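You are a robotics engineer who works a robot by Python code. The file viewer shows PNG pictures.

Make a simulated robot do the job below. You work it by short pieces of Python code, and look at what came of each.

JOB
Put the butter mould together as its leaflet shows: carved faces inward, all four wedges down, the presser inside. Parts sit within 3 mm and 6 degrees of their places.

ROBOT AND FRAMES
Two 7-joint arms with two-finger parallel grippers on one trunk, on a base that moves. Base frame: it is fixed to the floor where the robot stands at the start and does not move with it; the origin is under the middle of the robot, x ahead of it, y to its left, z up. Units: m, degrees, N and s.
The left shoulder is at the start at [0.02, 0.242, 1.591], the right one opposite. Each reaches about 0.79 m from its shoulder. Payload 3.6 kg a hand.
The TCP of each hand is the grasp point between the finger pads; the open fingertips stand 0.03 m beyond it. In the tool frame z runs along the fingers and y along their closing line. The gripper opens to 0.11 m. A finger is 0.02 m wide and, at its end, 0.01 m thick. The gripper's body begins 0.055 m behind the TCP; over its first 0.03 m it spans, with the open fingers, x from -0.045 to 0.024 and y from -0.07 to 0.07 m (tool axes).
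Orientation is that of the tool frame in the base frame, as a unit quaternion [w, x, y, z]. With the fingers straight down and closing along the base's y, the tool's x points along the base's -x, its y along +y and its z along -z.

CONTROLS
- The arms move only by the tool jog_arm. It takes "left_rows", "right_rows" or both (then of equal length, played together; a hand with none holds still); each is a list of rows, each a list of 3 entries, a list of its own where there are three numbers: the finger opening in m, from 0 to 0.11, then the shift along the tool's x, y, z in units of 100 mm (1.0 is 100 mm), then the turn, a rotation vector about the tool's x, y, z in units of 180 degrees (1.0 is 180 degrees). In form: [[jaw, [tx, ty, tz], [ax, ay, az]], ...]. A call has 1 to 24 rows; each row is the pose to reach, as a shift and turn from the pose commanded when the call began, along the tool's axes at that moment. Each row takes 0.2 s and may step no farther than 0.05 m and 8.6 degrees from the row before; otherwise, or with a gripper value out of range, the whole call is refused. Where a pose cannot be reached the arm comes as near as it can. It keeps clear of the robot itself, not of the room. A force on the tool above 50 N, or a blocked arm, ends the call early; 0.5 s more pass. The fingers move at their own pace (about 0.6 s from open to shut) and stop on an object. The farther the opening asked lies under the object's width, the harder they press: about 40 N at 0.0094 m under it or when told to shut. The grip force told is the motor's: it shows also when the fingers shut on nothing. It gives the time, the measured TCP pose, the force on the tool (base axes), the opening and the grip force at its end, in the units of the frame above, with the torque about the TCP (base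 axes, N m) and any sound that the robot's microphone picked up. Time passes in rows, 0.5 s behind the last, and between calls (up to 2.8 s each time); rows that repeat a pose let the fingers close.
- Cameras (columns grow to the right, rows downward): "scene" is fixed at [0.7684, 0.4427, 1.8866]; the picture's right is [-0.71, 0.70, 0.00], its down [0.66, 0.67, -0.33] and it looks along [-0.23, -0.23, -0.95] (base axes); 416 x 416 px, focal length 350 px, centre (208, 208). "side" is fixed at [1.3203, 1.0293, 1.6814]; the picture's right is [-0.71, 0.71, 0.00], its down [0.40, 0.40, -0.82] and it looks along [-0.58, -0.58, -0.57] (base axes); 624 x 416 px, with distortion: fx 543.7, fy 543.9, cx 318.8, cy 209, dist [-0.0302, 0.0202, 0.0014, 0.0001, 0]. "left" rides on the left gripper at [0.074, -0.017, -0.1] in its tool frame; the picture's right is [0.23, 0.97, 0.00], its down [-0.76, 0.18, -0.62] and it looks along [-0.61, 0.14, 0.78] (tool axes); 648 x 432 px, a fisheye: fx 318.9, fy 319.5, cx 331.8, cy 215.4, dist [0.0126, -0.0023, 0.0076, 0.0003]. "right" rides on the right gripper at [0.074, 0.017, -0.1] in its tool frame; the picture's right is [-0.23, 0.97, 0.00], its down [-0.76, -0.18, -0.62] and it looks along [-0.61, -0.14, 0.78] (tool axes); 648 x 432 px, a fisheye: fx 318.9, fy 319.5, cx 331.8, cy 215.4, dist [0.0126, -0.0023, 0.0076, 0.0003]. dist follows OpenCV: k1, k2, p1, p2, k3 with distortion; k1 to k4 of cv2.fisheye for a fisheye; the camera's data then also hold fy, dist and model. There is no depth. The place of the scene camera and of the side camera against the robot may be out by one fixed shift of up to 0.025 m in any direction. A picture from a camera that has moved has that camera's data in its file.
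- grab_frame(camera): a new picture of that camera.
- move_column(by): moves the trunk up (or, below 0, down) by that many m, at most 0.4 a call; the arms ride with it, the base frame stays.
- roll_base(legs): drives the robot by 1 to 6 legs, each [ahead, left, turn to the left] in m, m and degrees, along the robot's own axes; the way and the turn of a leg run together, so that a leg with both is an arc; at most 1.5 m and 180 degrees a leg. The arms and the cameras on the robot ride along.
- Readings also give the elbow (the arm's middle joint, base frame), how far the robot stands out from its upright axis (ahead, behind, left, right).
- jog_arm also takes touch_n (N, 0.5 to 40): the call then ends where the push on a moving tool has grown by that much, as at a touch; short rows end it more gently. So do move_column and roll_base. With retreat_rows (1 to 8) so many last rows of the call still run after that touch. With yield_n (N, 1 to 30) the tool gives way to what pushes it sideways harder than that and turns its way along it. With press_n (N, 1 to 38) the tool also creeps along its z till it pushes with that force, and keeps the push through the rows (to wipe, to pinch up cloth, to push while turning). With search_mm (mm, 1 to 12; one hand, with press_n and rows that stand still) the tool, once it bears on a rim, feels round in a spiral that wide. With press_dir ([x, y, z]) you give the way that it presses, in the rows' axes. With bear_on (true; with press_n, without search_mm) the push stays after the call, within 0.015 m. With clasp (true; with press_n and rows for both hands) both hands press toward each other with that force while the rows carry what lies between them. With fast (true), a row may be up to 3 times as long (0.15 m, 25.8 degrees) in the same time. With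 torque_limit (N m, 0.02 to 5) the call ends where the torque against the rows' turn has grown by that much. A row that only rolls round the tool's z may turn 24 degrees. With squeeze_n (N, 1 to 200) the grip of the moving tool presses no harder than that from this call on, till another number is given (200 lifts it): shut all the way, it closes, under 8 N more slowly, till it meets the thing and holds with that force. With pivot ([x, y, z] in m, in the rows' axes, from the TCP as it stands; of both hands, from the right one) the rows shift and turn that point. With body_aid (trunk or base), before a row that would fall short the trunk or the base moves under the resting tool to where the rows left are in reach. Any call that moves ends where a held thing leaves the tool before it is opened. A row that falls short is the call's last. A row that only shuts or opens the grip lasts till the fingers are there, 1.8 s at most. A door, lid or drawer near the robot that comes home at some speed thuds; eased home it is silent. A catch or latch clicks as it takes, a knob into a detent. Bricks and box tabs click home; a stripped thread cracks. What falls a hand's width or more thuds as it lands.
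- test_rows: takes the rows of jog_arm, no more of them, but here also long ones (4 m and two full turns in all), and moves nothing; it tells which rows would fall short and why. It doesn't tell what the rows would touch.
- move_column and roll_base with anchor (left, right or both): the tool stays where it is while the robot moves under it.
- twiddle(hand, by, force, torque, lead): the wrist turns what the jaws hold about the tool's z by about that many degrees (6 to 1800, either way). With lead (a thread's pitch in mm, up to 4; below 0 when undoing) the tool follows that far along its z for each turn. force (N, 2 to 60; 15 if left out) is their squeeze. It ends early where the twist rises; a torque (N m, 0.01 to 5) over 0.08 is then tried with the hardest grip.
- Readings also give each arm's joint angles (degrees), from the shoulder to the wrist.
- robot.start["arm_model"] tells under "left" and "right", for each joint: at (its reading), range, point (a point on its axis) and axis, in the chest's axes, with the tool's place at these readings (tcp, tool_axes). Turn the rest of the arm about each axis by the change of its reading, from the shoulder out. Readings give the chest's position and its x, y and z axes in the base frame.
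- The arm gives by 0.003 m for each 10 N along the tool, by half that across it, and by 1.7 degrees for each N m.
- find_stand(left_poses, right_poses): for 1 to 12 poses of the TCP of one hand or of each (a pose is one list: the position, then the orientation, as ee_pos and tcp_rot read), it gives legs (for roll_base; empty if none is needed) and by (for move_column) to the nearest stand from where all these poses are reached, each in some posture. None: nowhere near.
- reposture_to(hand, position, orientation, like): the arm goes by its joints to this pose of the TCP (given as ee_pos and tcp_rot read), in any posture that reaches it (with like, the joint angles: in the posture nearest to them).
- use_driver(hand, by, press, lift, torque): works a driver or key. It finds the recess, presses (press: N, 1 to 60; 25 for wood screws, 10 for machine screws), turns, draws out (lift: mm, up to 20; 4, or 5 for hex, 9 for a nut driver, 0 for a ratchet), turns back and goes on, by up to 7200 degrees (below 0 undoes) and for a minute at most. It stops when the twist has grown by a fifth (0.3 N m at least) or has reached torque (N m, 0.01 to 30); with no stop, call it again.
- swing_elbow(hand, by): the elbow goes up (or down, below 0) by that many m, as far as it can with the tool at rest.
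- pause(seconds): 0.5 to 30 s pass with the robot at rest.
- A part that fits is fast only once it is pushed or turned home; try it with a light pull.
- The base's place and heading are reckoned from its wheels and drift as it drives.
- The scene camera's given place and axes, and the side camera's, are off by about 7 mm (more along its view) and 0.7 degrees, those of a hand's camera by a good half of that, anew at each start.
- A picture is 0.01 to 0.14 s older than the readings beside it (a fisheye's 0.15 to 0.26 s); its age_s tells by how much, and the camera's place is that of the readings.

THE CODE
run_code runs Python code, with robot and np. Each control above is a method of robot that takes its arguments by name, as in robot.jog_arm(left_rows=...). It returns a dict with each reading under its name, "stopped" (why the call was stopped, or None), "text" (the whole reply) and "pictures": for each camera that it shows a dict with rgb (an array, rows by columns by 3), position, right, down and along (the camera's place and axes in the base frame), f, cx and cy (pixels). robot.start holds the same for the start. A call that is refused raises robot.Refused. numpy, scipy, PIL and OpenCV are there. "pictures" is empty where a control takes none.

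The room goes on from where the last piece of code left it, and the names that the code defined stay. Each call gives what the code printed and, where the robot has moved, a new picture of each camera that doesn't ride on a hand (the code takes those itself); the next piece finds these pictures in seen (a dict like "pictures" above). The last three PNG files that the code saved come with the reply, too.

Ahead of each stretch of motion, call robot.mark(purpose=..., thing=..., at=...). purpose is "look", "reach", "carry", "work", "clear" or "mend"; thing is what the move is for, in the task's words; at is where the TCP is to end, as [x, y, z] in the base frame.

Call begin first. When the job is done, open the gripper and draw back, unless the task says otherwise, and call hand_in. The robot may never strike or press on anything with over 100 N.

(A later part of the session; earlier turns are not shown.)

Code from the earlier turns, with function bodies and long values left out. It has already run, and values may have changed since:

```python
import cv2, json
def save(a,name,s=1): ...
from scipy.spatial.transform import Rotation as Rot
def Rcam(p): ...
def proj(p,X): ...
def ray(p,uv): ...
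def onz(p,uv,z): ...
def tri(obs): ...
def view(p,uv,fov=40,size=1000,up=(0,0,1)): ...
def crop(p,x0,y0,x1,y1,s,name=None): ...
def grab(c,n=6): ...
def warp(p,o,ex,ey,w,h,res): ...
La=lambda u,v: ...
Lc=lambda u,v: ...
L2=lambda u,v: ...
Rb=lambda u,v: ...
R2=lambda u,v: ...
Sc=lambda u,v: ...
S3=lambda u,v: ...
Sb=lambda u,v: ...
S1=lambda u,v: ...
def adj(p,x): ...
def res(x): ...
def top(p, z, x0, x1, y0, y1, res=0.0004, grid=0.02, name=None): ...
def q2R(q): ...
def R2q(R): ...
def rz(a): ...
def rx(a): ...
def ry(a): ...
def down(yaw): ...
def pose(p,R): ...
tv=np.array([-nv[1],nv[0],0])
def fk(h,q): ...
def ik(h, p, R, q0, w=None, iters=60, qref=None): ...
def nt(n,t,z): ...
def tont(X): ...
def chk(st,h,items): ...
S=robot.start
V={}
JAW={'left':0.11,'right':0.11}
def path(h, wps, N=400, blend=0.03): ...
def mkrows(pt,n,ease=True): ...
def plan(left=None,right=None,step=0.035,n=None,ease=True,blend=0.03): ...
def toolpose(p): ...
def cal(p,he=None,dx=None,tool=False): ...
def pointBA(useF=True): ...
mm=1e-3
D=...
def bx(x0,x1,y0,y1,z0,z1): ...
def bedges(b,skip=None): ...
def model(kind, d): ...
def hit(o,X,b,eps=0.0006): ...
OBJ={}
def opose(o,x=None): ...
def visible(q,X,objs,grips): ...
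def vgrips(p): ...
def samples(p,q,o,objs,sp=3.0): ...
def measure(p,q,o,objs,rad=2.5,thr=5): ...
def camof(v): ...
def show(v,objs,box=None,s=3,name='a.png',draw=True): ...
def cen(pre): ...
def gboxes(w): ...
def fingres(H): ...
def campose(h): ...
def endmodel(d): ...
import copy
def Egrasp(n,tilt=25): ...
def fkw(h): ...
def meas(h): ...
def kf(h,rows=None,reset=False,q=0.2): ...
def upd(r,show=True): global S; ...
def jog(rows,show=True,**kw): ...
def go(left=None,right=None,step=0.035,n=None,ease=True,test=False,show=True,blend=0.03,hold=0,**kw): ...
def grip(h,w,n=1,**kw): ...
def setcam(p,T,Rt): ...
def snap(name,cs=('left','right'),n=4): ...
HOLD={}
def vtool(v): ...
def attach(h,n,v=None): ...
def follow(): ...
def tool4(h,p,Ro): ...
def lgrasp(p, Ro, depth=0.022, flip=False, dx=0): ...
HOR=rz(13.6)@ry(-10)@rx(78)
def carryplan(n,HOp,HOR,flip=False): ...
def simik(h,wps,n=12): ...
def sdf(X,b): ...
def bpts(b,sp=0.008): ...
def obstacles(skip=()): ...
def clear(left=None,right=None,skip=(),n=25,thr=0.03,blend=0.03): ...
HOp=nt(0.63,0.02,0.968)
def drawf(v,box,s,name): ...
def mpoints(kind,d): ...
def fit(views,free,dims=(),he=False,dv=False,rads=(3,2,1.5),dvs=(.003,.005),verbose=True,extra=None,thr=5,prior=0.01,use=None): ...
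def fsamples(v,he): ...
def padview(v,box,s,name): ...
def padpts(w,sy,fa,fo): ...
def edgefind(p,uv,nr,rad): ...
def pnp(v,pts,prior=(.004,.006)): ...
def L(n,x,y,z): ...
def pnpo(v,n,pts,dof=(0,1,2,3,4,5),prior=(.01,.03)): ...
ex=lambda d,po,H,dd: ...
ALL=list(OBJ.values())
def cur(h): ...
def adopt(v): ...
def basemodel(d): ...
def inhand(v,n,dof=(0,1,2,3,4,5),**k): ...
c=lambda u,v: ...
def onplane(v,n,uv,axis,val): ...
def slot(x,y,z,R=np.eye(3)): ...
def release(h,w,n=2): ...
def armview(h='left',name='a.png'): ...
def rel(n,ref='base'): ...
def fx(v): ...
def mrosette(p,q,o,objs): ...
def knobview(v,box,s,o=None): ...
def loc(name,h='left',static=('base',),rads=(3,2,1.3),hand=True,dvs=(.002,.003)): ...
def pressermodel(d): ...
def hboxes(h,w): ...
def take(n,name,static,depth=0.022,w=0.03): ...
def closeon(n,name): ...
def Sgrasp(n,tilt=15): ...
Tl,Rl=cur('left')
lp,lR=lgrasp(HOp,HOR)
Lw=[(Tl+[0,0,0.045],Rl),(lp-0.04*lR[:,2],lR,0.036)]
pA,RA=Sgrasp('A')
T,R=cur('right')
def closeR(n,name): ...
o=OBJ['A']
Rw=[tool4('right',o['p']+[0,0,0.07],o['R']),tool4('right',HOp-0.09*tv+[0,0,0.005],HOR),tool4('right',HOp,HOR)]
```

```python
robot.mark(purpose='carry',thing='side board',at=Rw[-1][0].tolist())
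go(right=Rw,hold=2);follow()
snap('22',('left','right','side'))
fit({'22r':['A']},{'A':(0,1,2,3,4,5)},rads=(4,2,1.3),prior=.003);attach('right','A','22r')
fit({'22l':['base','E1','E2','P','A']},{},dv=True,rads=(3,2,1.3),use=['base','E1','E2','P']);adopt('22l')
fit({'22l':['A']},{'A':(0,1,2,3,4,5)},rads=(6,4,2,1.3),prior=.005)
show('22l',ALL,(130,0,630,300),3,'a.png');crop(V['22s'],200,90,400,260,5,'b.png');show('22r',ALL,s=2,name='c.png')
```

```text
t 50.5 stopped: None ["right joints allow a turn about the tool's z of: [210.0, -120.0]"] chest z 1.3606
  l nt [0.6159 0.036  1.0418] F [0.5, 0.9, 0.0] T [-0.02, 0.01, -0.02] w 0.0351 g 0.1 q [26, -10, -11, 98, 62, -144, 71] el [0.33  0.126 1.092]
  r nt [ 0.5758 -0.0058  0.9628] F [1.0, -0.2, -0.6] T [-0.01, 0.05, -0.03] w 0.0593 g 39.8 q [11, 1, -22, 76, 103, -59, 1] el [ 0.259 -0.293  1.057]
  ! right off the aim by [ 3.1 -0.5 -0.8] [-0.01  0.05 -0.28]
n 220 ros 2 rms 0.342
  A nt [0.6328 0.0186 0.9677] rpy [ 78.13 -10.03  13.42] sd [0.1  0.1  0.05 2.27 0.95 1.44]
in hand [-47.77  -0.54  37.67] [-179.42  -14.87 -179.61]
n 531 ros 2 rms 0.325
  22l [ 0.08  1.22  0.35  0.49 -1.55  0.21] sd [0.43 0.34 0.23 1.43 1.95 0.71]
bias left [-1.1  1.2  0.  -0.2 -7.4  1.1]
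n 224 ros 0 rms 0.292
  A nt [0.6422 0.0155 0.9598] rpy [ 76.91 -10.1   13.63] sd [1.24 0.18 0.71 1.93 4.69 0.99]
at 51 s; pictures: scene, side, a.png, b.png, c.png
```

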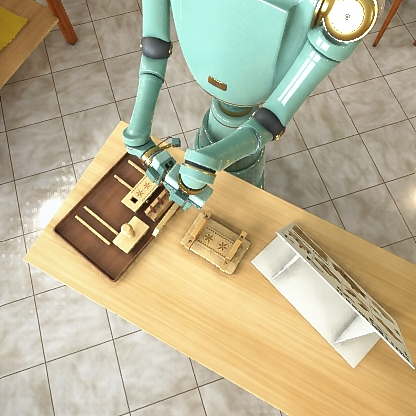

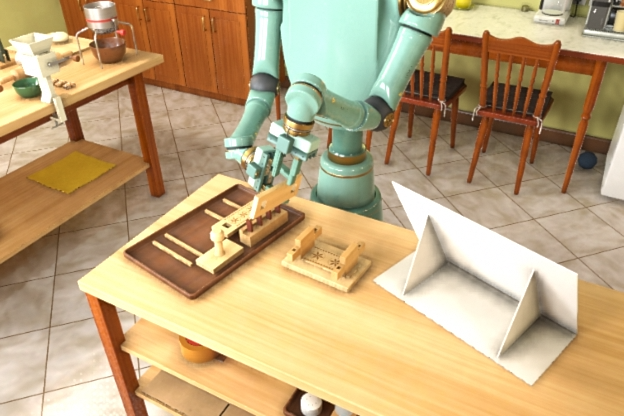

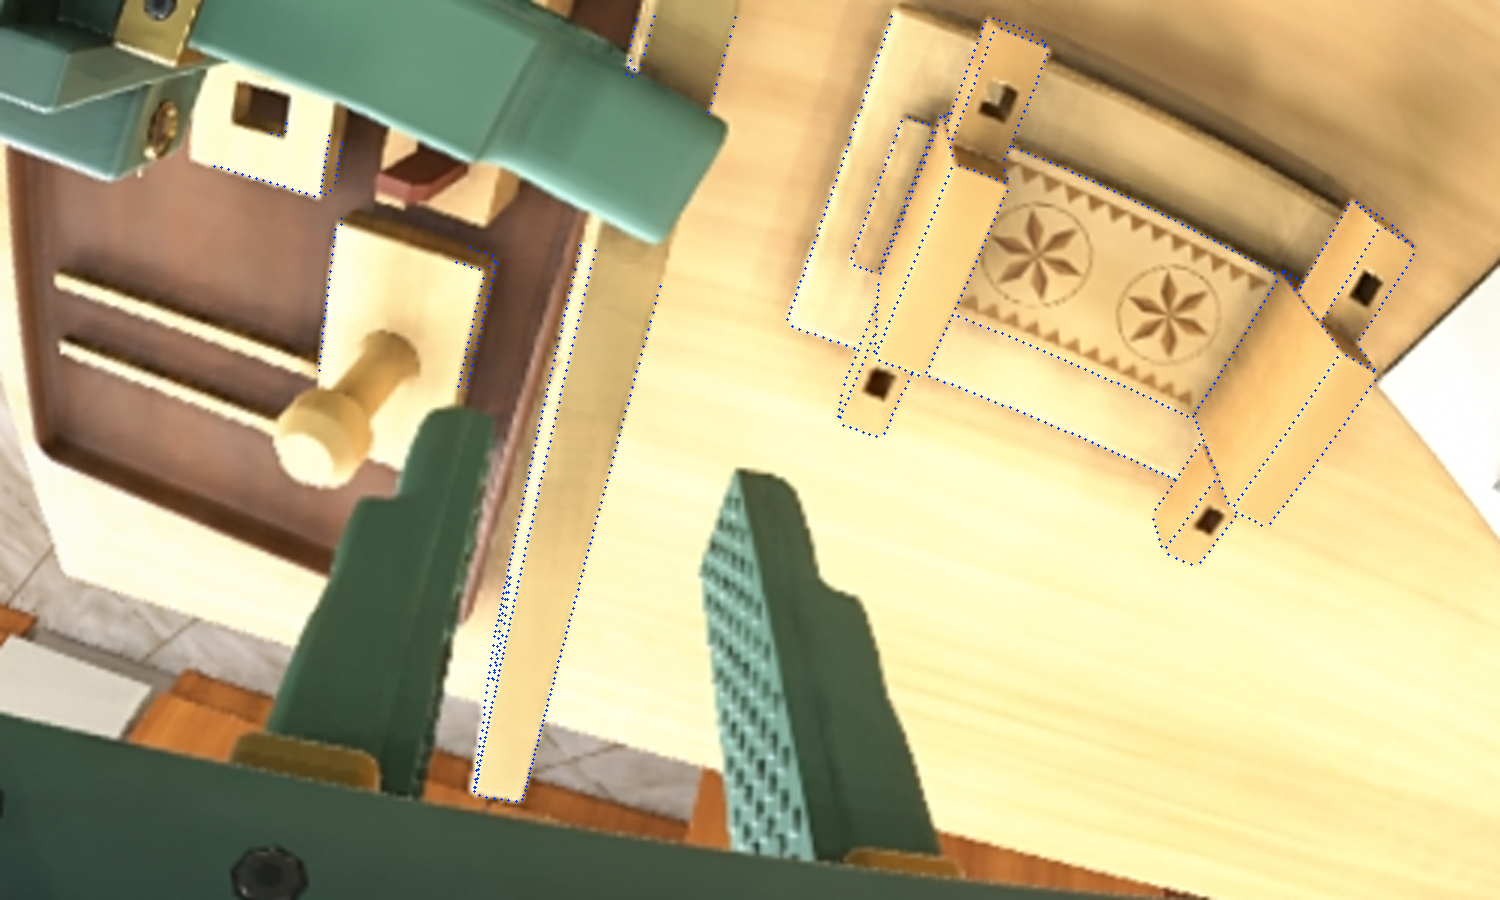

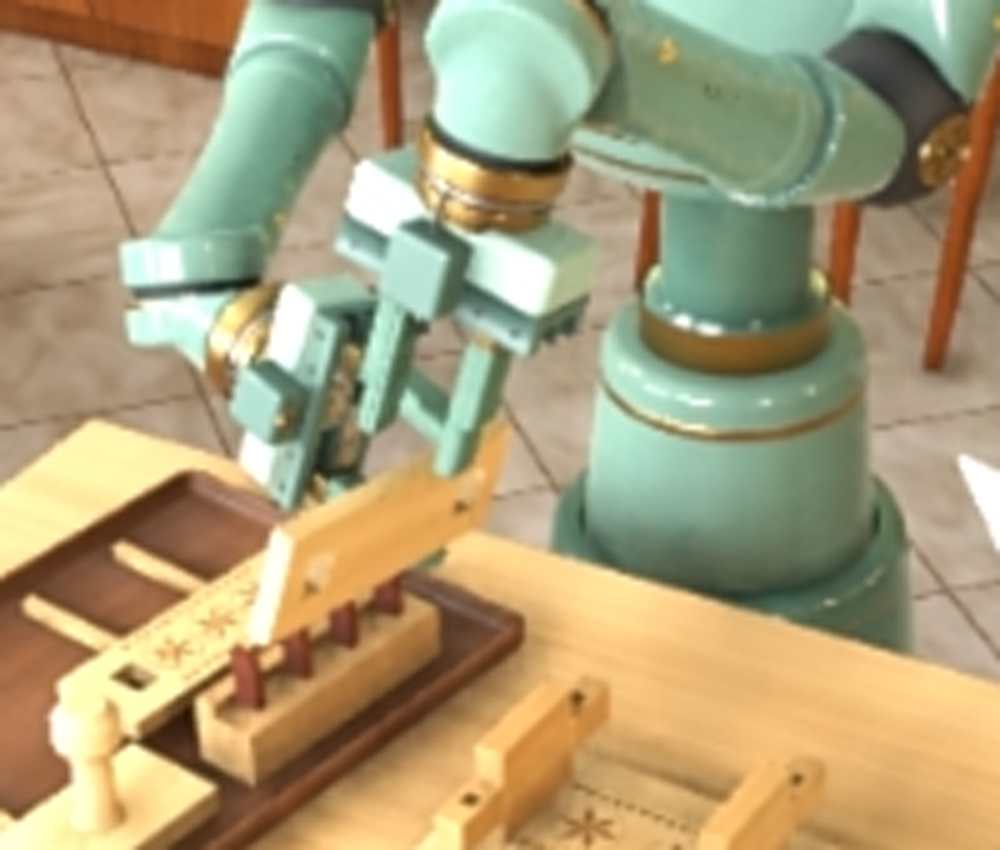

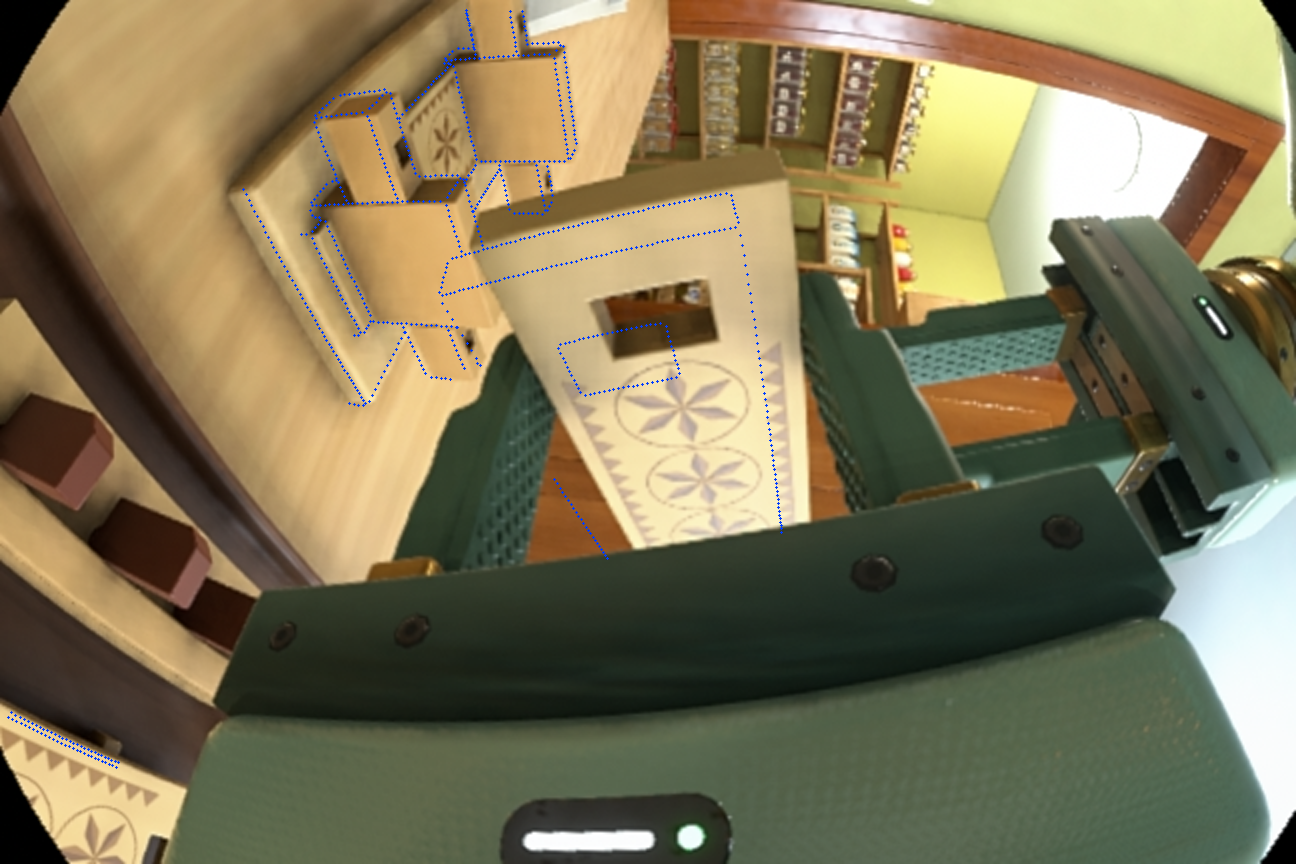

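```python
follow()
ST=['base','E1','E2']
fit({'22r':ST+['A']},{},dv=True,rads=(4,2.5,1.3),use=ST,dvs=(.002,.003));adopt('22r');follow()
fit({'22l':ST+['A'],'22r':ST+['A']},{'A':(0,1,2,3,4,5),'E1':(0,1,2,5),'E2':(0,1,2,5)},dims=['st'],dv=True,rads=(3,2,1.3),prior=.003,dvs=(.0015,.003))
adopt('22l');adopt('22r');rel('E1');rel('E2')
show('22l',ALL,(130,0,630,300),3,'a.png');show('22r',ALL,(100,0,460,290),4,name='c.png')
```

```text
n 337 ros 1 rms 0.387
  22r [-1.67 -1.79 -0.52  0.26  0.42  0.2 ] sd [0.32 0.33 0.54 1.97 2.05 1.1 ]
bias right [-1.3 -1.1 -0.5 -2.2  6.2  2.2]
n 1306 ros 5 rms 0.375
  A nt [0.6299 0.0167 0.9677] rpy [ 77.83 -10.05  13.42] sd [0.35 0.25 0.35 1.78 1.64 1.31]
  E1 nt [0.6215 0.217  0.8445] rpy [89.92  0.36 13.63] sd [0.16 0.29 0.29 2.29]
  E2 nt [0.6216 0.0903 0.8452] rpy [9.017e+01 3.000e-02 1.358e+01] sd [0.17 0.18 0.25 1.98]
{'st': 12.02}
  22l [ 0.34  1.24  0.66 -0.05  0.83 -1.57] sd [0.45 0.33 0.34 1.43 1.95 1.19]
  22r [-2.28 -2.45 -0.13  0.54 -1.48 -0.55] sd [0.35 0.24 0.39 1.55 1.54 1.35]
bias left [-0.9  1.2  0.3 -0.7 -5.  -0.7]
bias right [-1.9 -1.8 -0.1 -1.9  4.3  1.4]
E1 in base [-1.000e-02  6.374e+01  3.142e+01] [89.92  0.36  0.15]
E2 in base [ -0.35 -62.97  32.09] [9.017e+01 3.000e-02 1.000e-01]
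at 51 s; pictures: a.png, c.png
```

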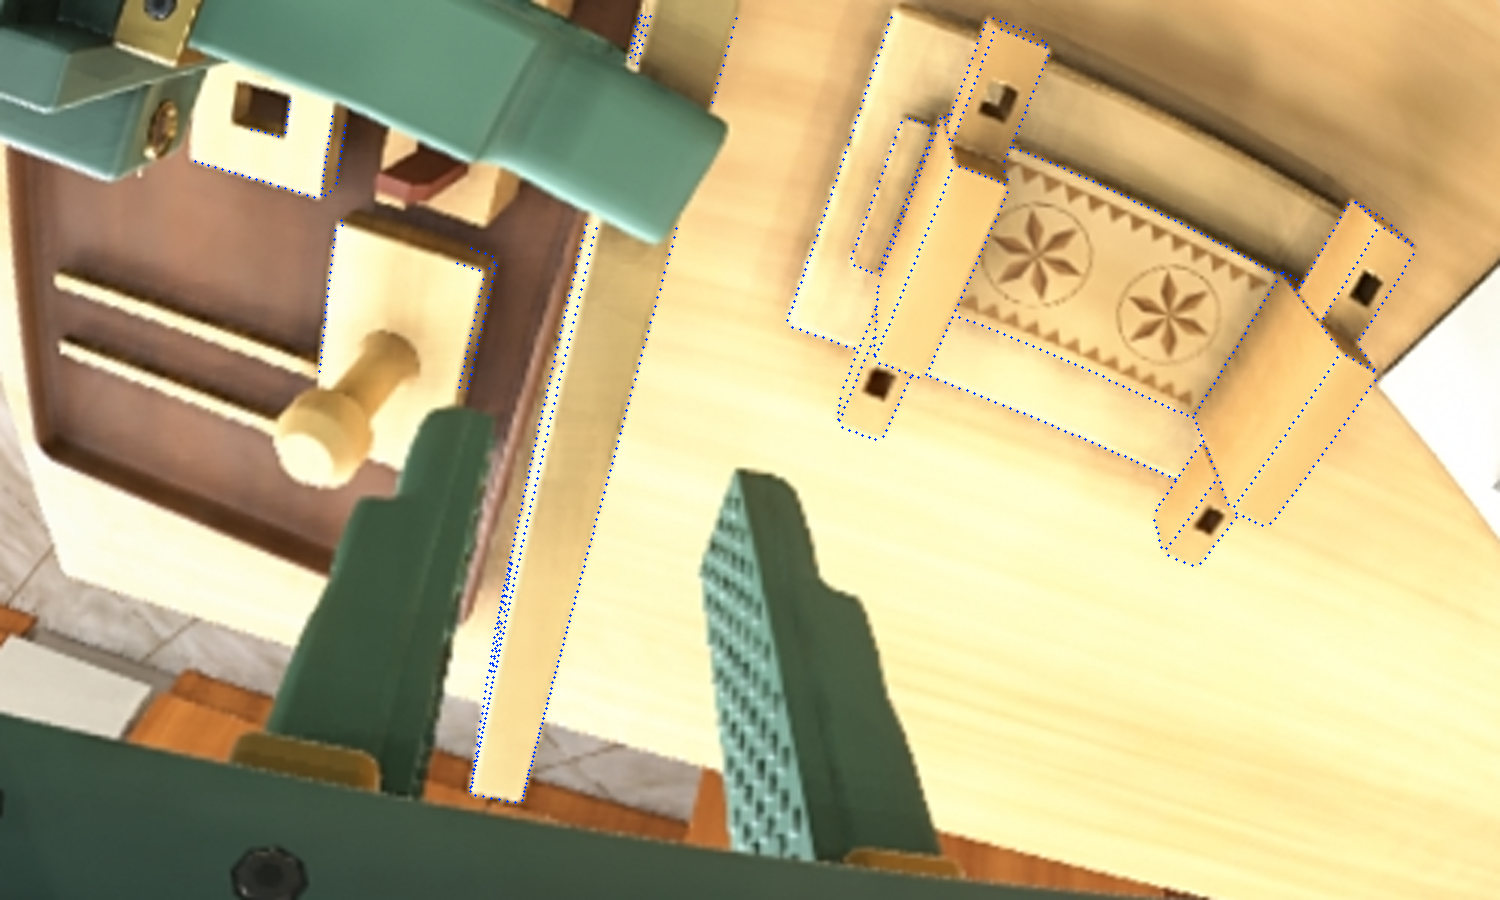

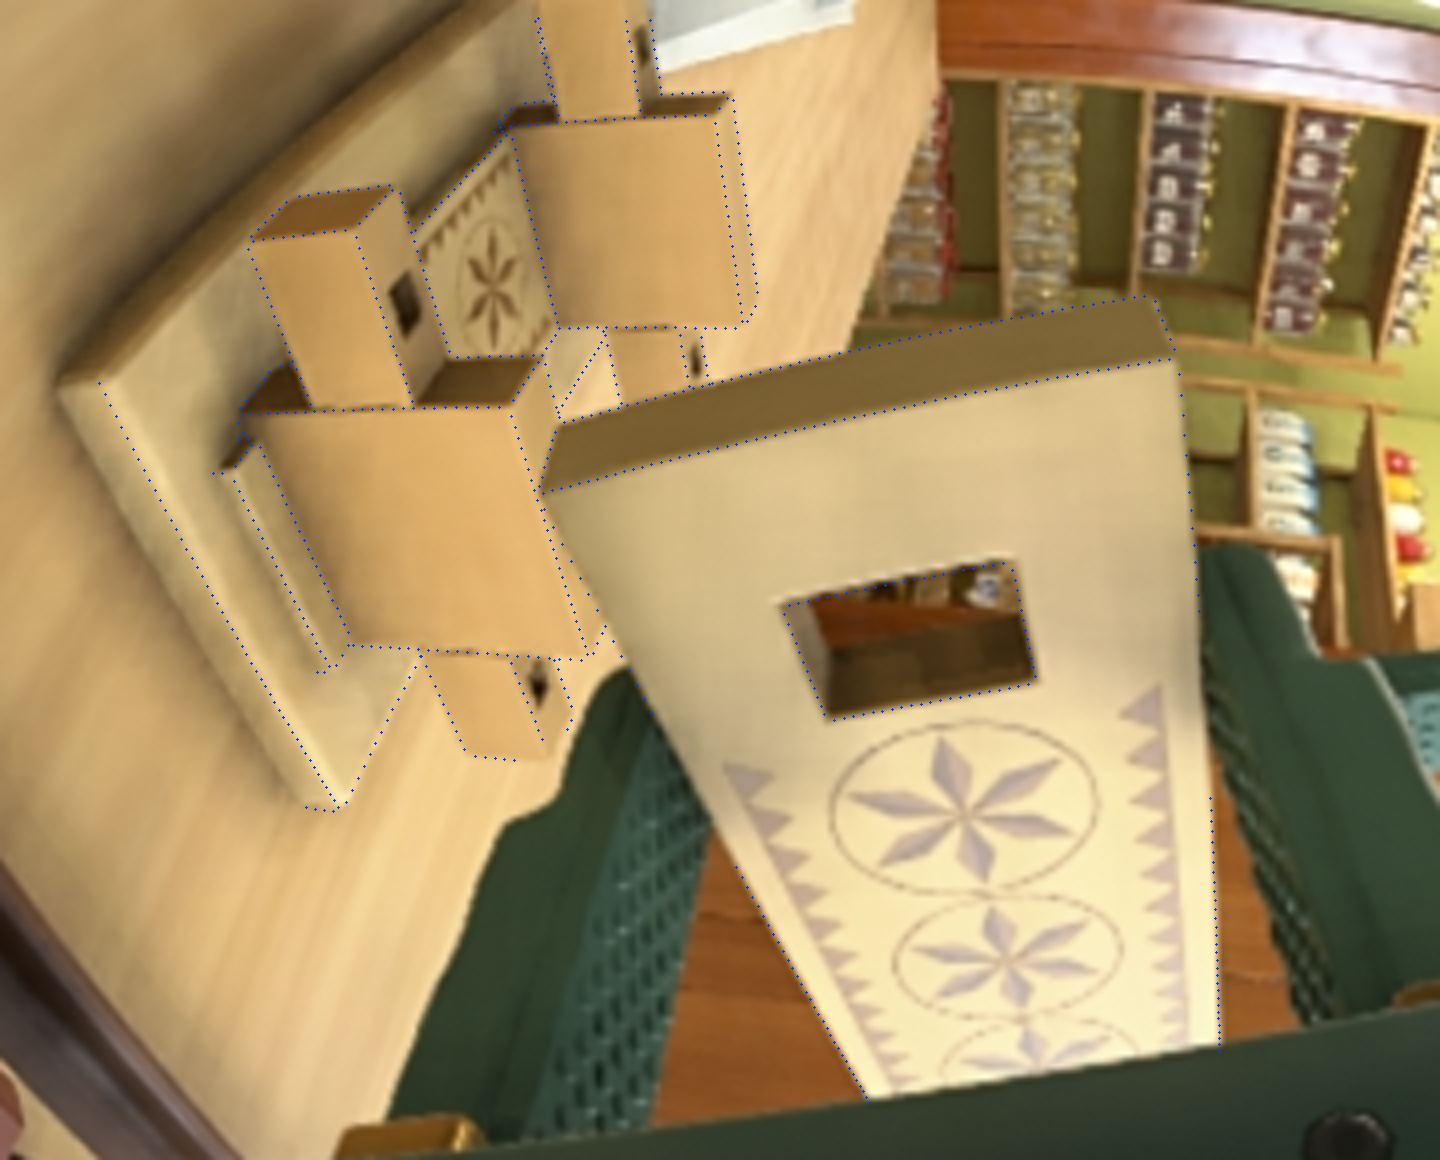

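```python
def takeS(n,name):
    attach('right',n)
    lp,lR=lgrasp(OBJ[n]['p'],OBJ[n]['R'],0.022)
    robot.mark(purpose='reach',thing='side board',at=lp.tolist())
    go([(lp-0.026*lR[:,2],lR,0.034),(lp,lR,0.028)],step=0.016,blend=0.008,hold=1,show=False);print(S['stopped'],S['left_contact_force'])
    both(n,name);attach('left',n,name+'l');del HOLD['left']
def both(n,name,static=None,rads=(3,2,1.3)):
    static=static or ST;snap(name);vw={name+'l':static+[n],name+'r':static+[n]}
    fit(vw,{},dv=True,rads=(4,2),use=static,dvs=(.0015,.003),verbose=False)
    if 'right' in HOLD:
        T,R=vtool(name+'r');OBJ[n]['p']=T+R@HOLD['right'][1];OBJ[n]['R']=R@HOLD['right'][2]
    elif 'left' in HOLD:
        T,R=vtool(name+'l');OBJ[n]['p']=T+R@HOLD['left'][1];OBJ[n]['R']=R@HOLD['left'][2]
    fit(vw,{n:(0,1,2,3,4,5)},dv=True,rads=rads,prior=.003,dvs=(.0015,.003));adopt(name+'l');adopt(name+'r')
takeS('A','23')
show('23l',ALL,(130,0,630,300),3,'a.png')
```

```text
in hand [-47.71  -0.58  37.64] [-179.74  -14.92 -179.55]
None [0.1, 0.7, -0.4]
n 1317 ros 3 rms 0.35
  A nt [0.6305 0.0169 0.9674] rpy [ 77.84 -10.08  13.42] sd [0.25 0.17 0.26 1.83 1.63 1.  ]
  23l [ 0.18  1.35 -1.02 -1.46  0.29 -0.47] sd [0.27 0.2  0.27 1.19 1.39 0.83]
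  23r [ 0.46  0.46 -0.13 -1.04 -1.43 -1.26] sd [0.24 0.17 0.27 1.17 1.44 0.95]
bias left [-0.7  2.5 -0.7 -2.2 -4.7 -1.1]
bias right [-1.5 -1.3 -0.3 -3.   2.9  0.2]
in hand [-0.55 -1.35 37.14] [-8.9850e+01  1.2000e-01 -1.7997e+02]
at 52 s; pictures: scene, side, a.png
```

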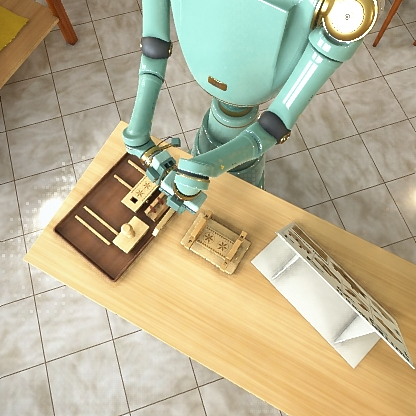

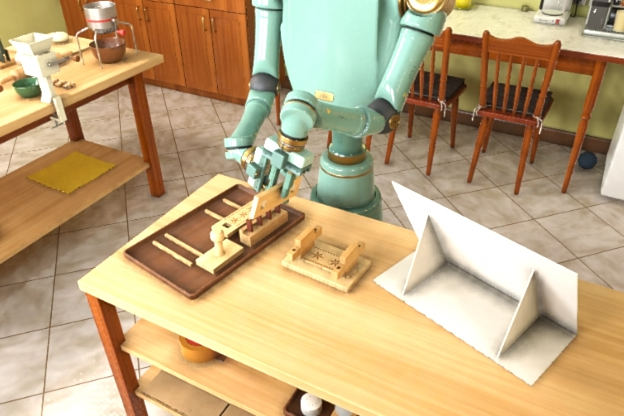

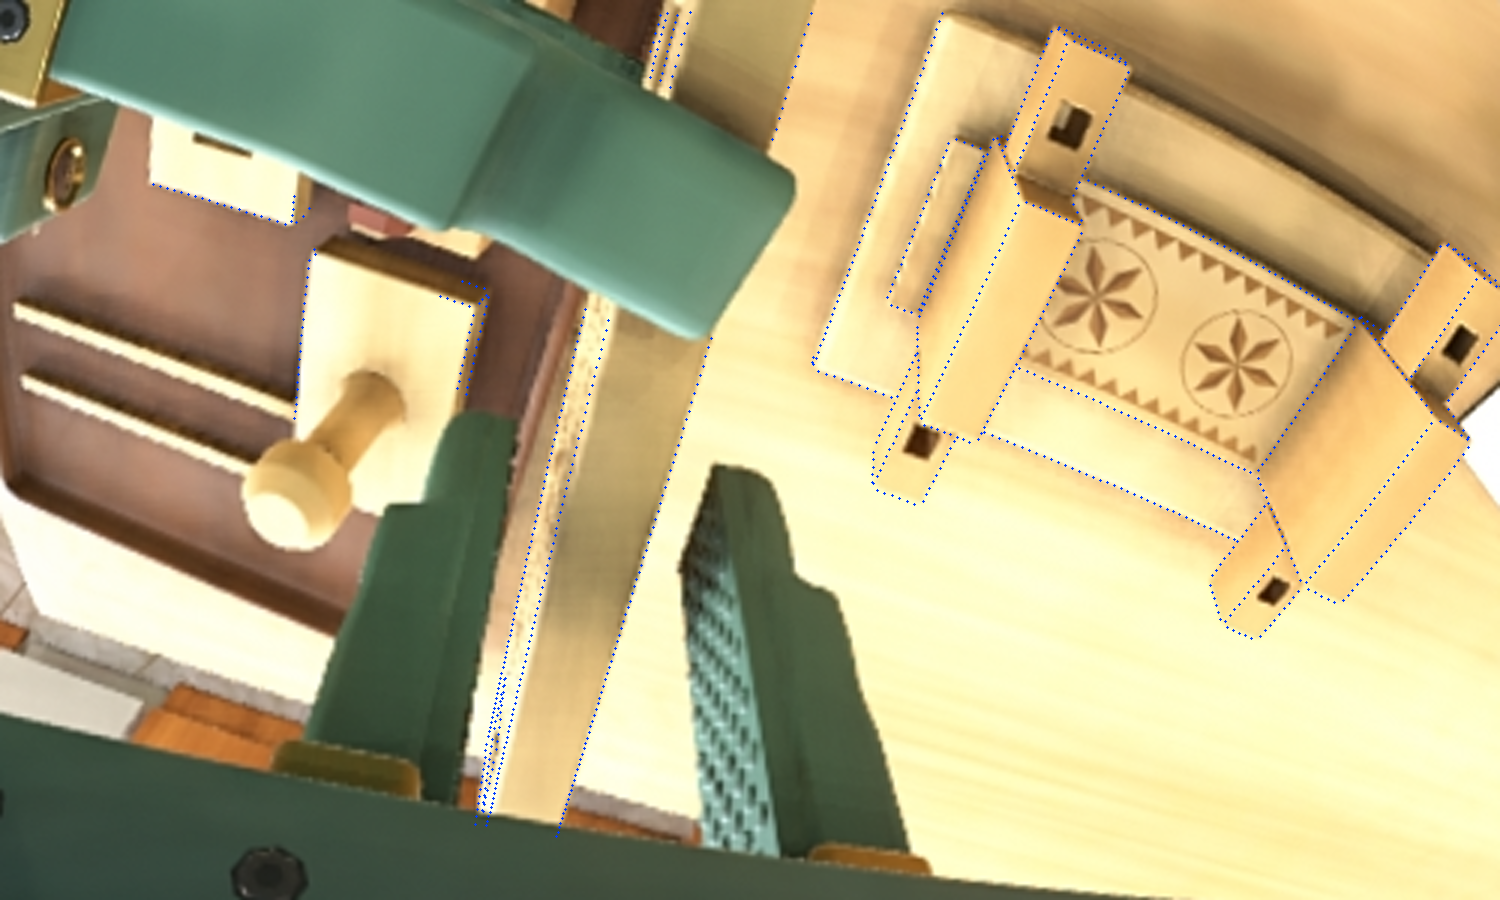

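```python
def closeS(n,name):
    T,R=cur('left');off=R.T@(OBJ[n]['p']-T);sh=[0,off[1]*10,0]
    jog({'left_rows':[[0.0,sh,[0,0,0]]]*3})
    both(n,name);attach('left',n,name+'l');del HOLD['right']
closeS('A','24')
RN=rz(90)@rx(90);RF=rz(-90)@rx(90)
T,R=cur('right');Tl,Rl=cur('left')
Rw=[(T-0.04*R[:,2],R,0.076),(nt(0.51,-0.06,0.95),rz(14)@R,0.076)]
Lw=[(Tl+0.035*tv,Rl),tool4('left',*slot(-82,-8,31.7+75,RN)),tool4('left',*slot(-80,0,31.9,RN))]
JAW['right']=0.076;S['right_width']=0.076
clear(Lw,Rw,n=40);go(Lw,Rw,test=True);simik('left',Lw)
```

```text
t 53.1 stopped: None ["left joints allow a turn about the tool's z of: [250.0, -20.0]"] chest z 1.3606
  l nt [0.6234 0.0246 1.0036] F [-1.1, 0.8, -0.5] T [0.02, 0.0, 0.02] w 0.0114 g 40.6 q [26, -6, -16, 91, 56, -128, 65] el [0.332 0.143 1.092]
  r nt [ 0.5757 -0.0061  0.9627] F [-0.8, 0.6, -0.3] T [-0.1, 0.08, -0.07] w 0.0593 g 40.0 q [11, 1, -22, 76, 103, -59, 1] el [ 0.259 -0.293  1.057]
n 1223 ros 3 rms 0.352
  A nt [0.6305 0.0172 0.9676] rpy [ 77.84 -10.09  13.64] sd [0.25 0.18 0.26 1.89 1.65 1.1 ]
  24l [-0.22  0.17  1.16 -0.33 -0.1   0.19] sd [0.27 0.2  0.28 1.21 1.38 0.82]
  24r [-0.03  0.16  0.2   0.09 -0.61 -0.04] sd [0.24 0.18 0.27 1.16 1.43 0.95]
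bias left [-0.9  2.7  0.5 -2.5 -4.8 -0.9]
bias right [-1.5 -1.2 -0.1 -2.9  2.3  0.1]
in hand [-0.54 -0.11 37.83] [-89.76   0.21 179.86]
clearances: [('l.held', 'E2', (5.3), 1.0), ('l.held', 'E1', (5.6), 1.0), ('r.tips', 'l.held', (6.3), 0.03), ('l.held', 'r.tips', (6.9), 0.03), ('r.fing', 'l.held', (8.1), 0.0), ('l.held', 'r.fing', (8.1), 0.0), ('l.held', 'base', (13.6), 1.0), ('l.held', 'table', (13.9), 1.0), ('r.fing', 'rack', (22.7), 1.0), ('r.tips', 'rack', (26.1), 1.0), ('r.body', 'rack', (27.4), 0.0), ('r.tips', 'l.fing', (28.5), 0.0), ('l.fing', 'r.tips', (28.5), 0.0)]
20 every row is in reach
left err 0.0000 [  11.    5.  -12.   91.   49. -122.  144.] elbow [0.257 0.208 1.057]
at 53 s; pictures: scene, side
```

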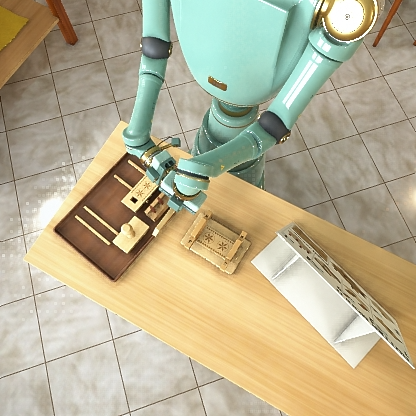

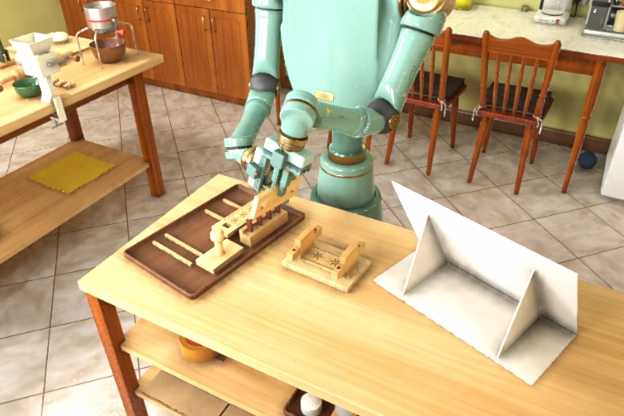

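```python
Lw=[(Tl+0.04*tv,Rl),tool4('left',*slot(-85,-8,31.7+75,RN)),tool4('left',*slot(-82,0,31.9,RN))]
robot.mark(purpose='clear',thing='side board',at=cur('right')[0].tolist())
release('right',0.076,1)
robot.mark(purpose='carry',thing='side board',at=Lw[-1][0].tolist())
go(Lw,Rw,hold=2);follow()
snap('25')
vw={'25l':ST+['A'],'25r':ST+['A']}
fit(vw,{},dv=True,rads=(5,3,2,1.3),use=ST,dvs=(.002,.003));adopt('25l');adopt('25r');follow();rel('A')
show('25l',ALL,(60,0,560,300),3,'a.png');show('25r',ALL,(100,0,460,290),4,name='b.png')
```

```text
t 58.2 stopped: None ["left joints allow a turn about the tool's z of: [340.0, -30.0]", "right joints allow a turn about the tool's z of: [200.0, -180.0]"] chest z 1.3613
  l nt [0.5393 0.1502 0.8846] F [-0.7, 0.6, -0.2] T [-0.02, -0.02, -0.01] w 0.0113 g 40.0 q [10, 2, -9, 92, 46, -123, 141] el [0.254 0.19  1.056]
  r nt [ 0.5088 -0.0596  0.9516] F [-0.9, -0.2, -0.3] T [0.0, -0.01, -0.04] w 0.0761 g 0.1 q [7, 11, -24, 80, 118, -75, 1] el [ 0.237 -0.347  1.058]
n 568 ros 2 rms 0.315
  25l [ 0.67 -1.65  1.45 -1.9   1.62  2.05] sd [0.07 0.07 0.18 1.09 0.88 0.64]
  25r [ 0.13  0.09  0.54  0.84  0.08 -0.99] sd [0.65 1.02 0.71 2.42 2.59 2.44]
bias left [-0.3  1.   1.9 -4.4 -3.2  1.1]
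bias right [-1.4 -1.1  0.5 -2.1  2.3 -0.9]
A in base [-82.24  -1.2   34.41] [90.    0.14 90.14]
at 58 s; pictures: scene, side, a.png, b.png
```

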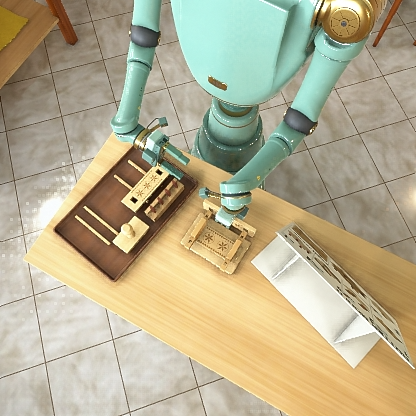

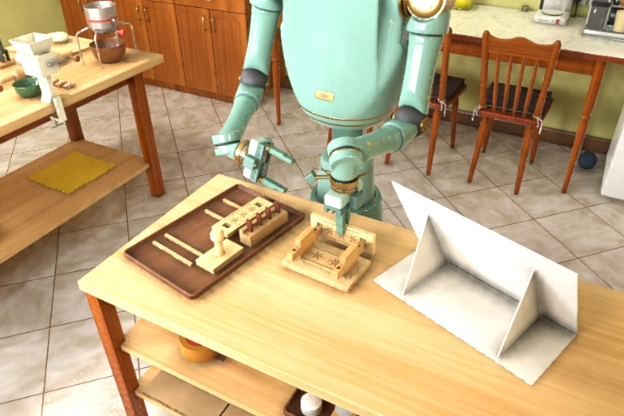

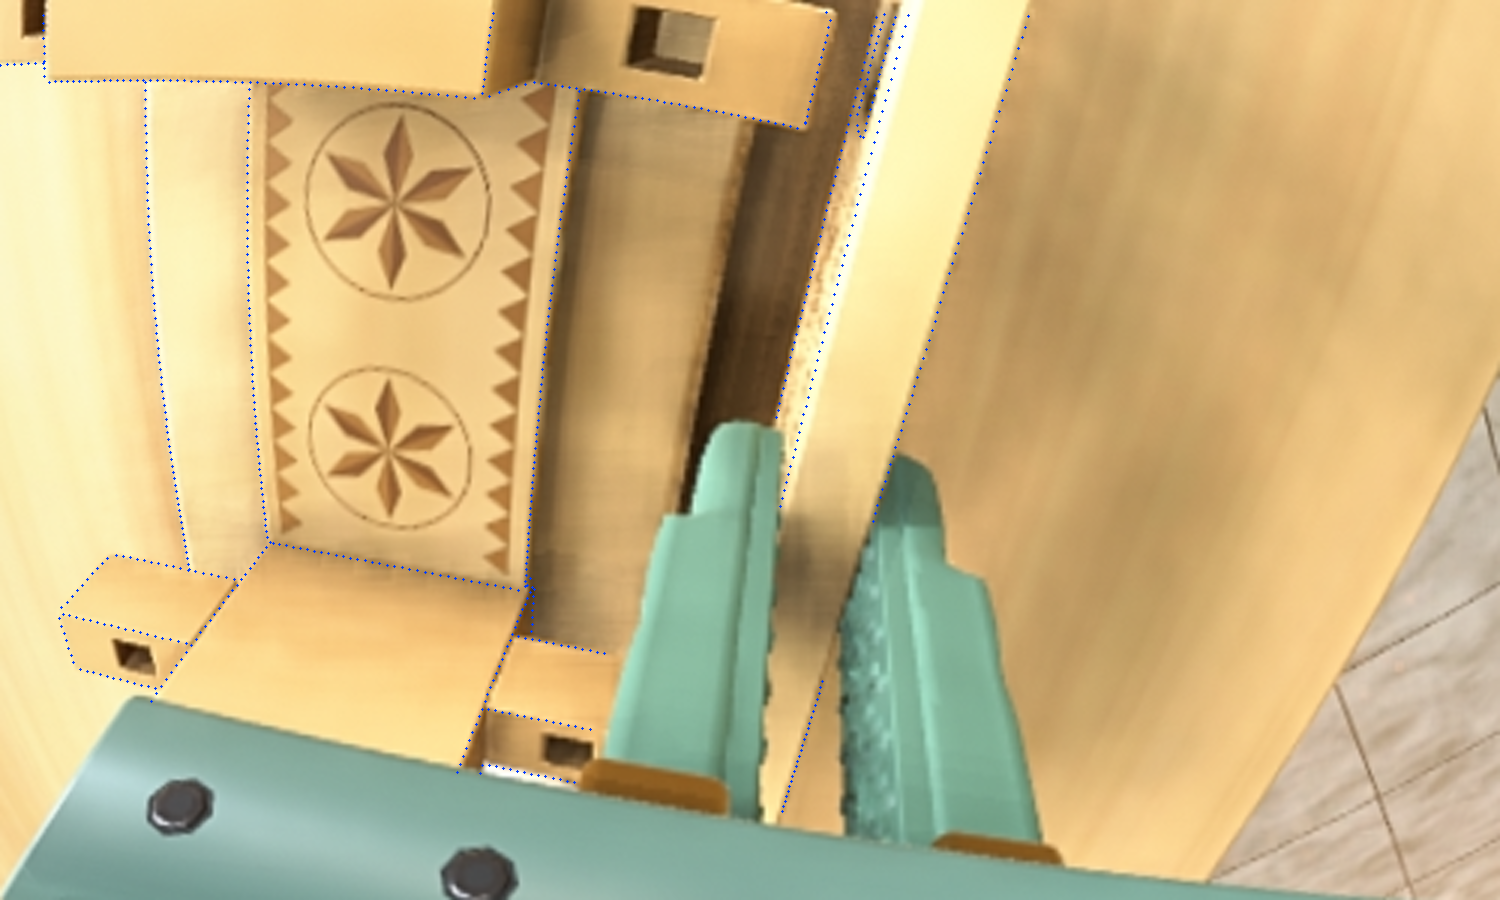

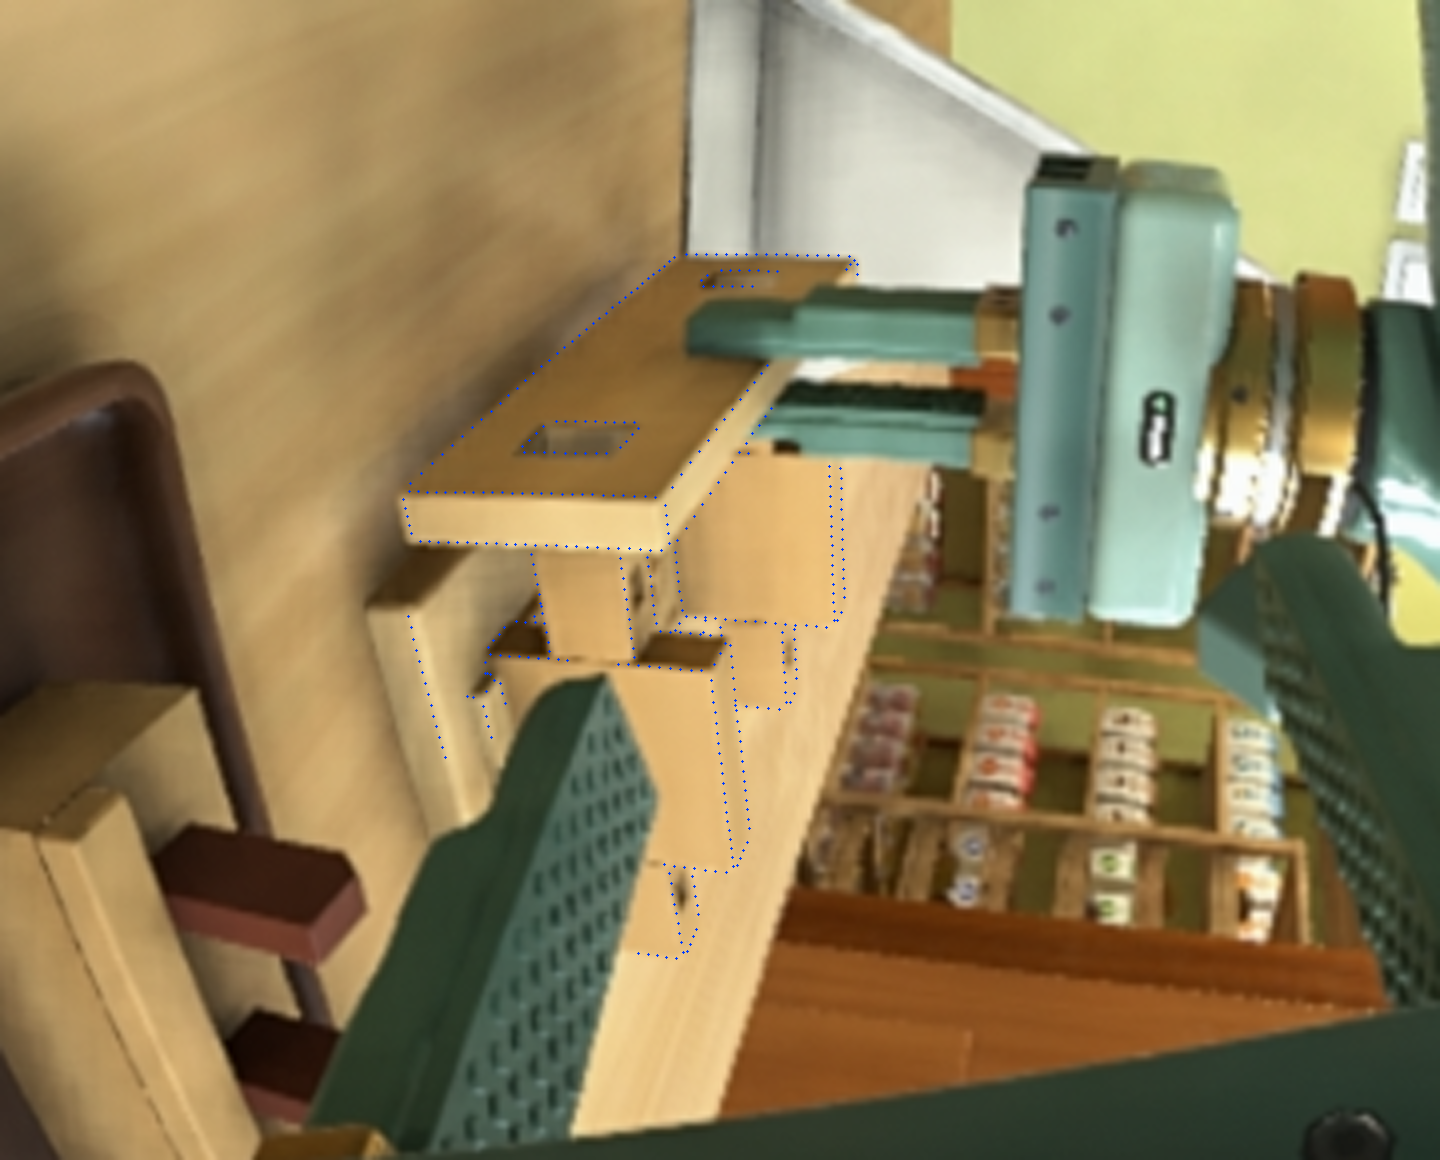

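```python
keepA=copy.deepcopy(OBJ['A'])
vw={'25l':ST+['A'],'25r':ST+['A'],'24r':ST,'24l':ST,'20l':ST,'19l':['base','E1']}
for n in('E1','E2'):
    b=OBJ['base'];e=Rot.from_matrix(b['R'].T@OBJ[n]['R']).as_euler('xyz',degrees=True);OBJ[n]['R']=b['R']@rz(e[2])@rx(90)
ex=lambda d,po,H,dd:np.r_[(po['E1'][0][2]-po['E2'][0][2])/1e-4]
fit(vw,{'E1':(0,1,2,5),'E2':(0,1,2,5)},dims=['tt','th','tl','et','ew'],dv=True,use=ST,rads=(1.8,1.2),prior=.002,dvs=(.0015,.003),extra=ex)
rel('E1');rel('E2');adopt('25l');adopt('25r');follow();rel('A')
fit({'25l':ST+['A'],'25r':ST+['A']},{'A':(0,1,2,3,4,5)},rads=(2,1.2),prior=.002);rel('A')
def faceview(v,n,name,x0=-95,x1=95,z=6):
    o=OBJ[n];q=camof(v);res=0.00014;w=int((x1-x0)*mm/res);h=int(0.07/res)
    a=warp(q,o['p']+o['R']@np.array([x0,35,z])*mm,o['R'][:,0],-o['R'][:,1],w,h,res).copy()
    f=lambda x,y:(int((x-x0)*mm/res),int((35-y)*mm/res))
    for s in(-1,1): cv2.rectangle(a,f(s*D['mc']-D['mw'],D['mh']),f(s*D['mc']+D['mw'],-D['mh']),(0,0,255),1)
    for s in(-1,0,1): cv2.drawMarker(a,f(s*D['sr'],0),(0,0,255),0,40,1)
    if name: save(a,name)
    return a
save(np.vstack([faceview('25l','A',None),faceview('25r','A',None,z=-6)]),'a.png')
show('25l',ALL,(250,0,400,80),9,'b.png')
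```

```text
n 2415 ros 7 rms 0.323
  E1 nt [0.6213 0.2164 0.8451] rpy [90.    0.   13.47] sd [0.08 0.19 0.16 1.26]
  E2 nt [0.6211 0.0902 0.8451] rpy [90.    0.   13.57] sd [0.11 0.1  0.16 1.  ]
{'tt': 15.36, 'th': 11.08, 'tl': 67.85, 'et': 15.29, 'ew': 31.44}
  25l [ 0.7  -1.93  1.16  2.09  1.22  3.09] sd [0.08 0.14 0.21 1.38 1.12 0.86]
  25r [ 0.09  0.07  0.44  1.31 -0.06 -0.87] sd [0.6  0.89 0.67 2.34 2.52 2.29]
  24r [-0.04  0.14 -0.11  1.62 -0.84 -0.26] sd [0.31 0.27 0.38 1.34 1.61 1.14]
  24l [-0.31  0.    0.48  1.64 -1.09  0.2 ] sd [0.31 0.3  0.36 1.77 1.53 1.02]
  20l [-0.44 -0.94 -1.87 -4.11 -3.49 -2.09] sd [0.4  0.39 0.38 1.86 1.71 1.11]
  19l [ 0.49  0.05  0.08 -0.41  0.38  1.05] sd [0.15 0.17 0.2  2.18 1.42 1.05]
E1 in base [-0.27 63.08 32.04] [ 9.e+01  0.e+00 -1.e-02]
E2 in base [ -0.85 -63.05  32.07] [90.    0.    0.09]
bias left [-0.2  0.8  1.6 -0.4 -3.6  2.1]
bias right [-1.4 -1.1  0.4 -1.6  2.2 -0.7]
A in base [-82.23  -1.34  34.13] [ 8.992e+01 -8.000e-02  9.020e+01]
n 295 ros 0 rms 0.323
  A nt [0.5397 0.1507 0.8467] rpy [ 90.22  -0.13 103.56] sd [0.06 0.21 0.16 1.67 1.01 0.74]
A in base [-81.99  -2.29  33.65] [90.22 -0.13 90.09]
at 58 s; pictures: a.png, b.png
```

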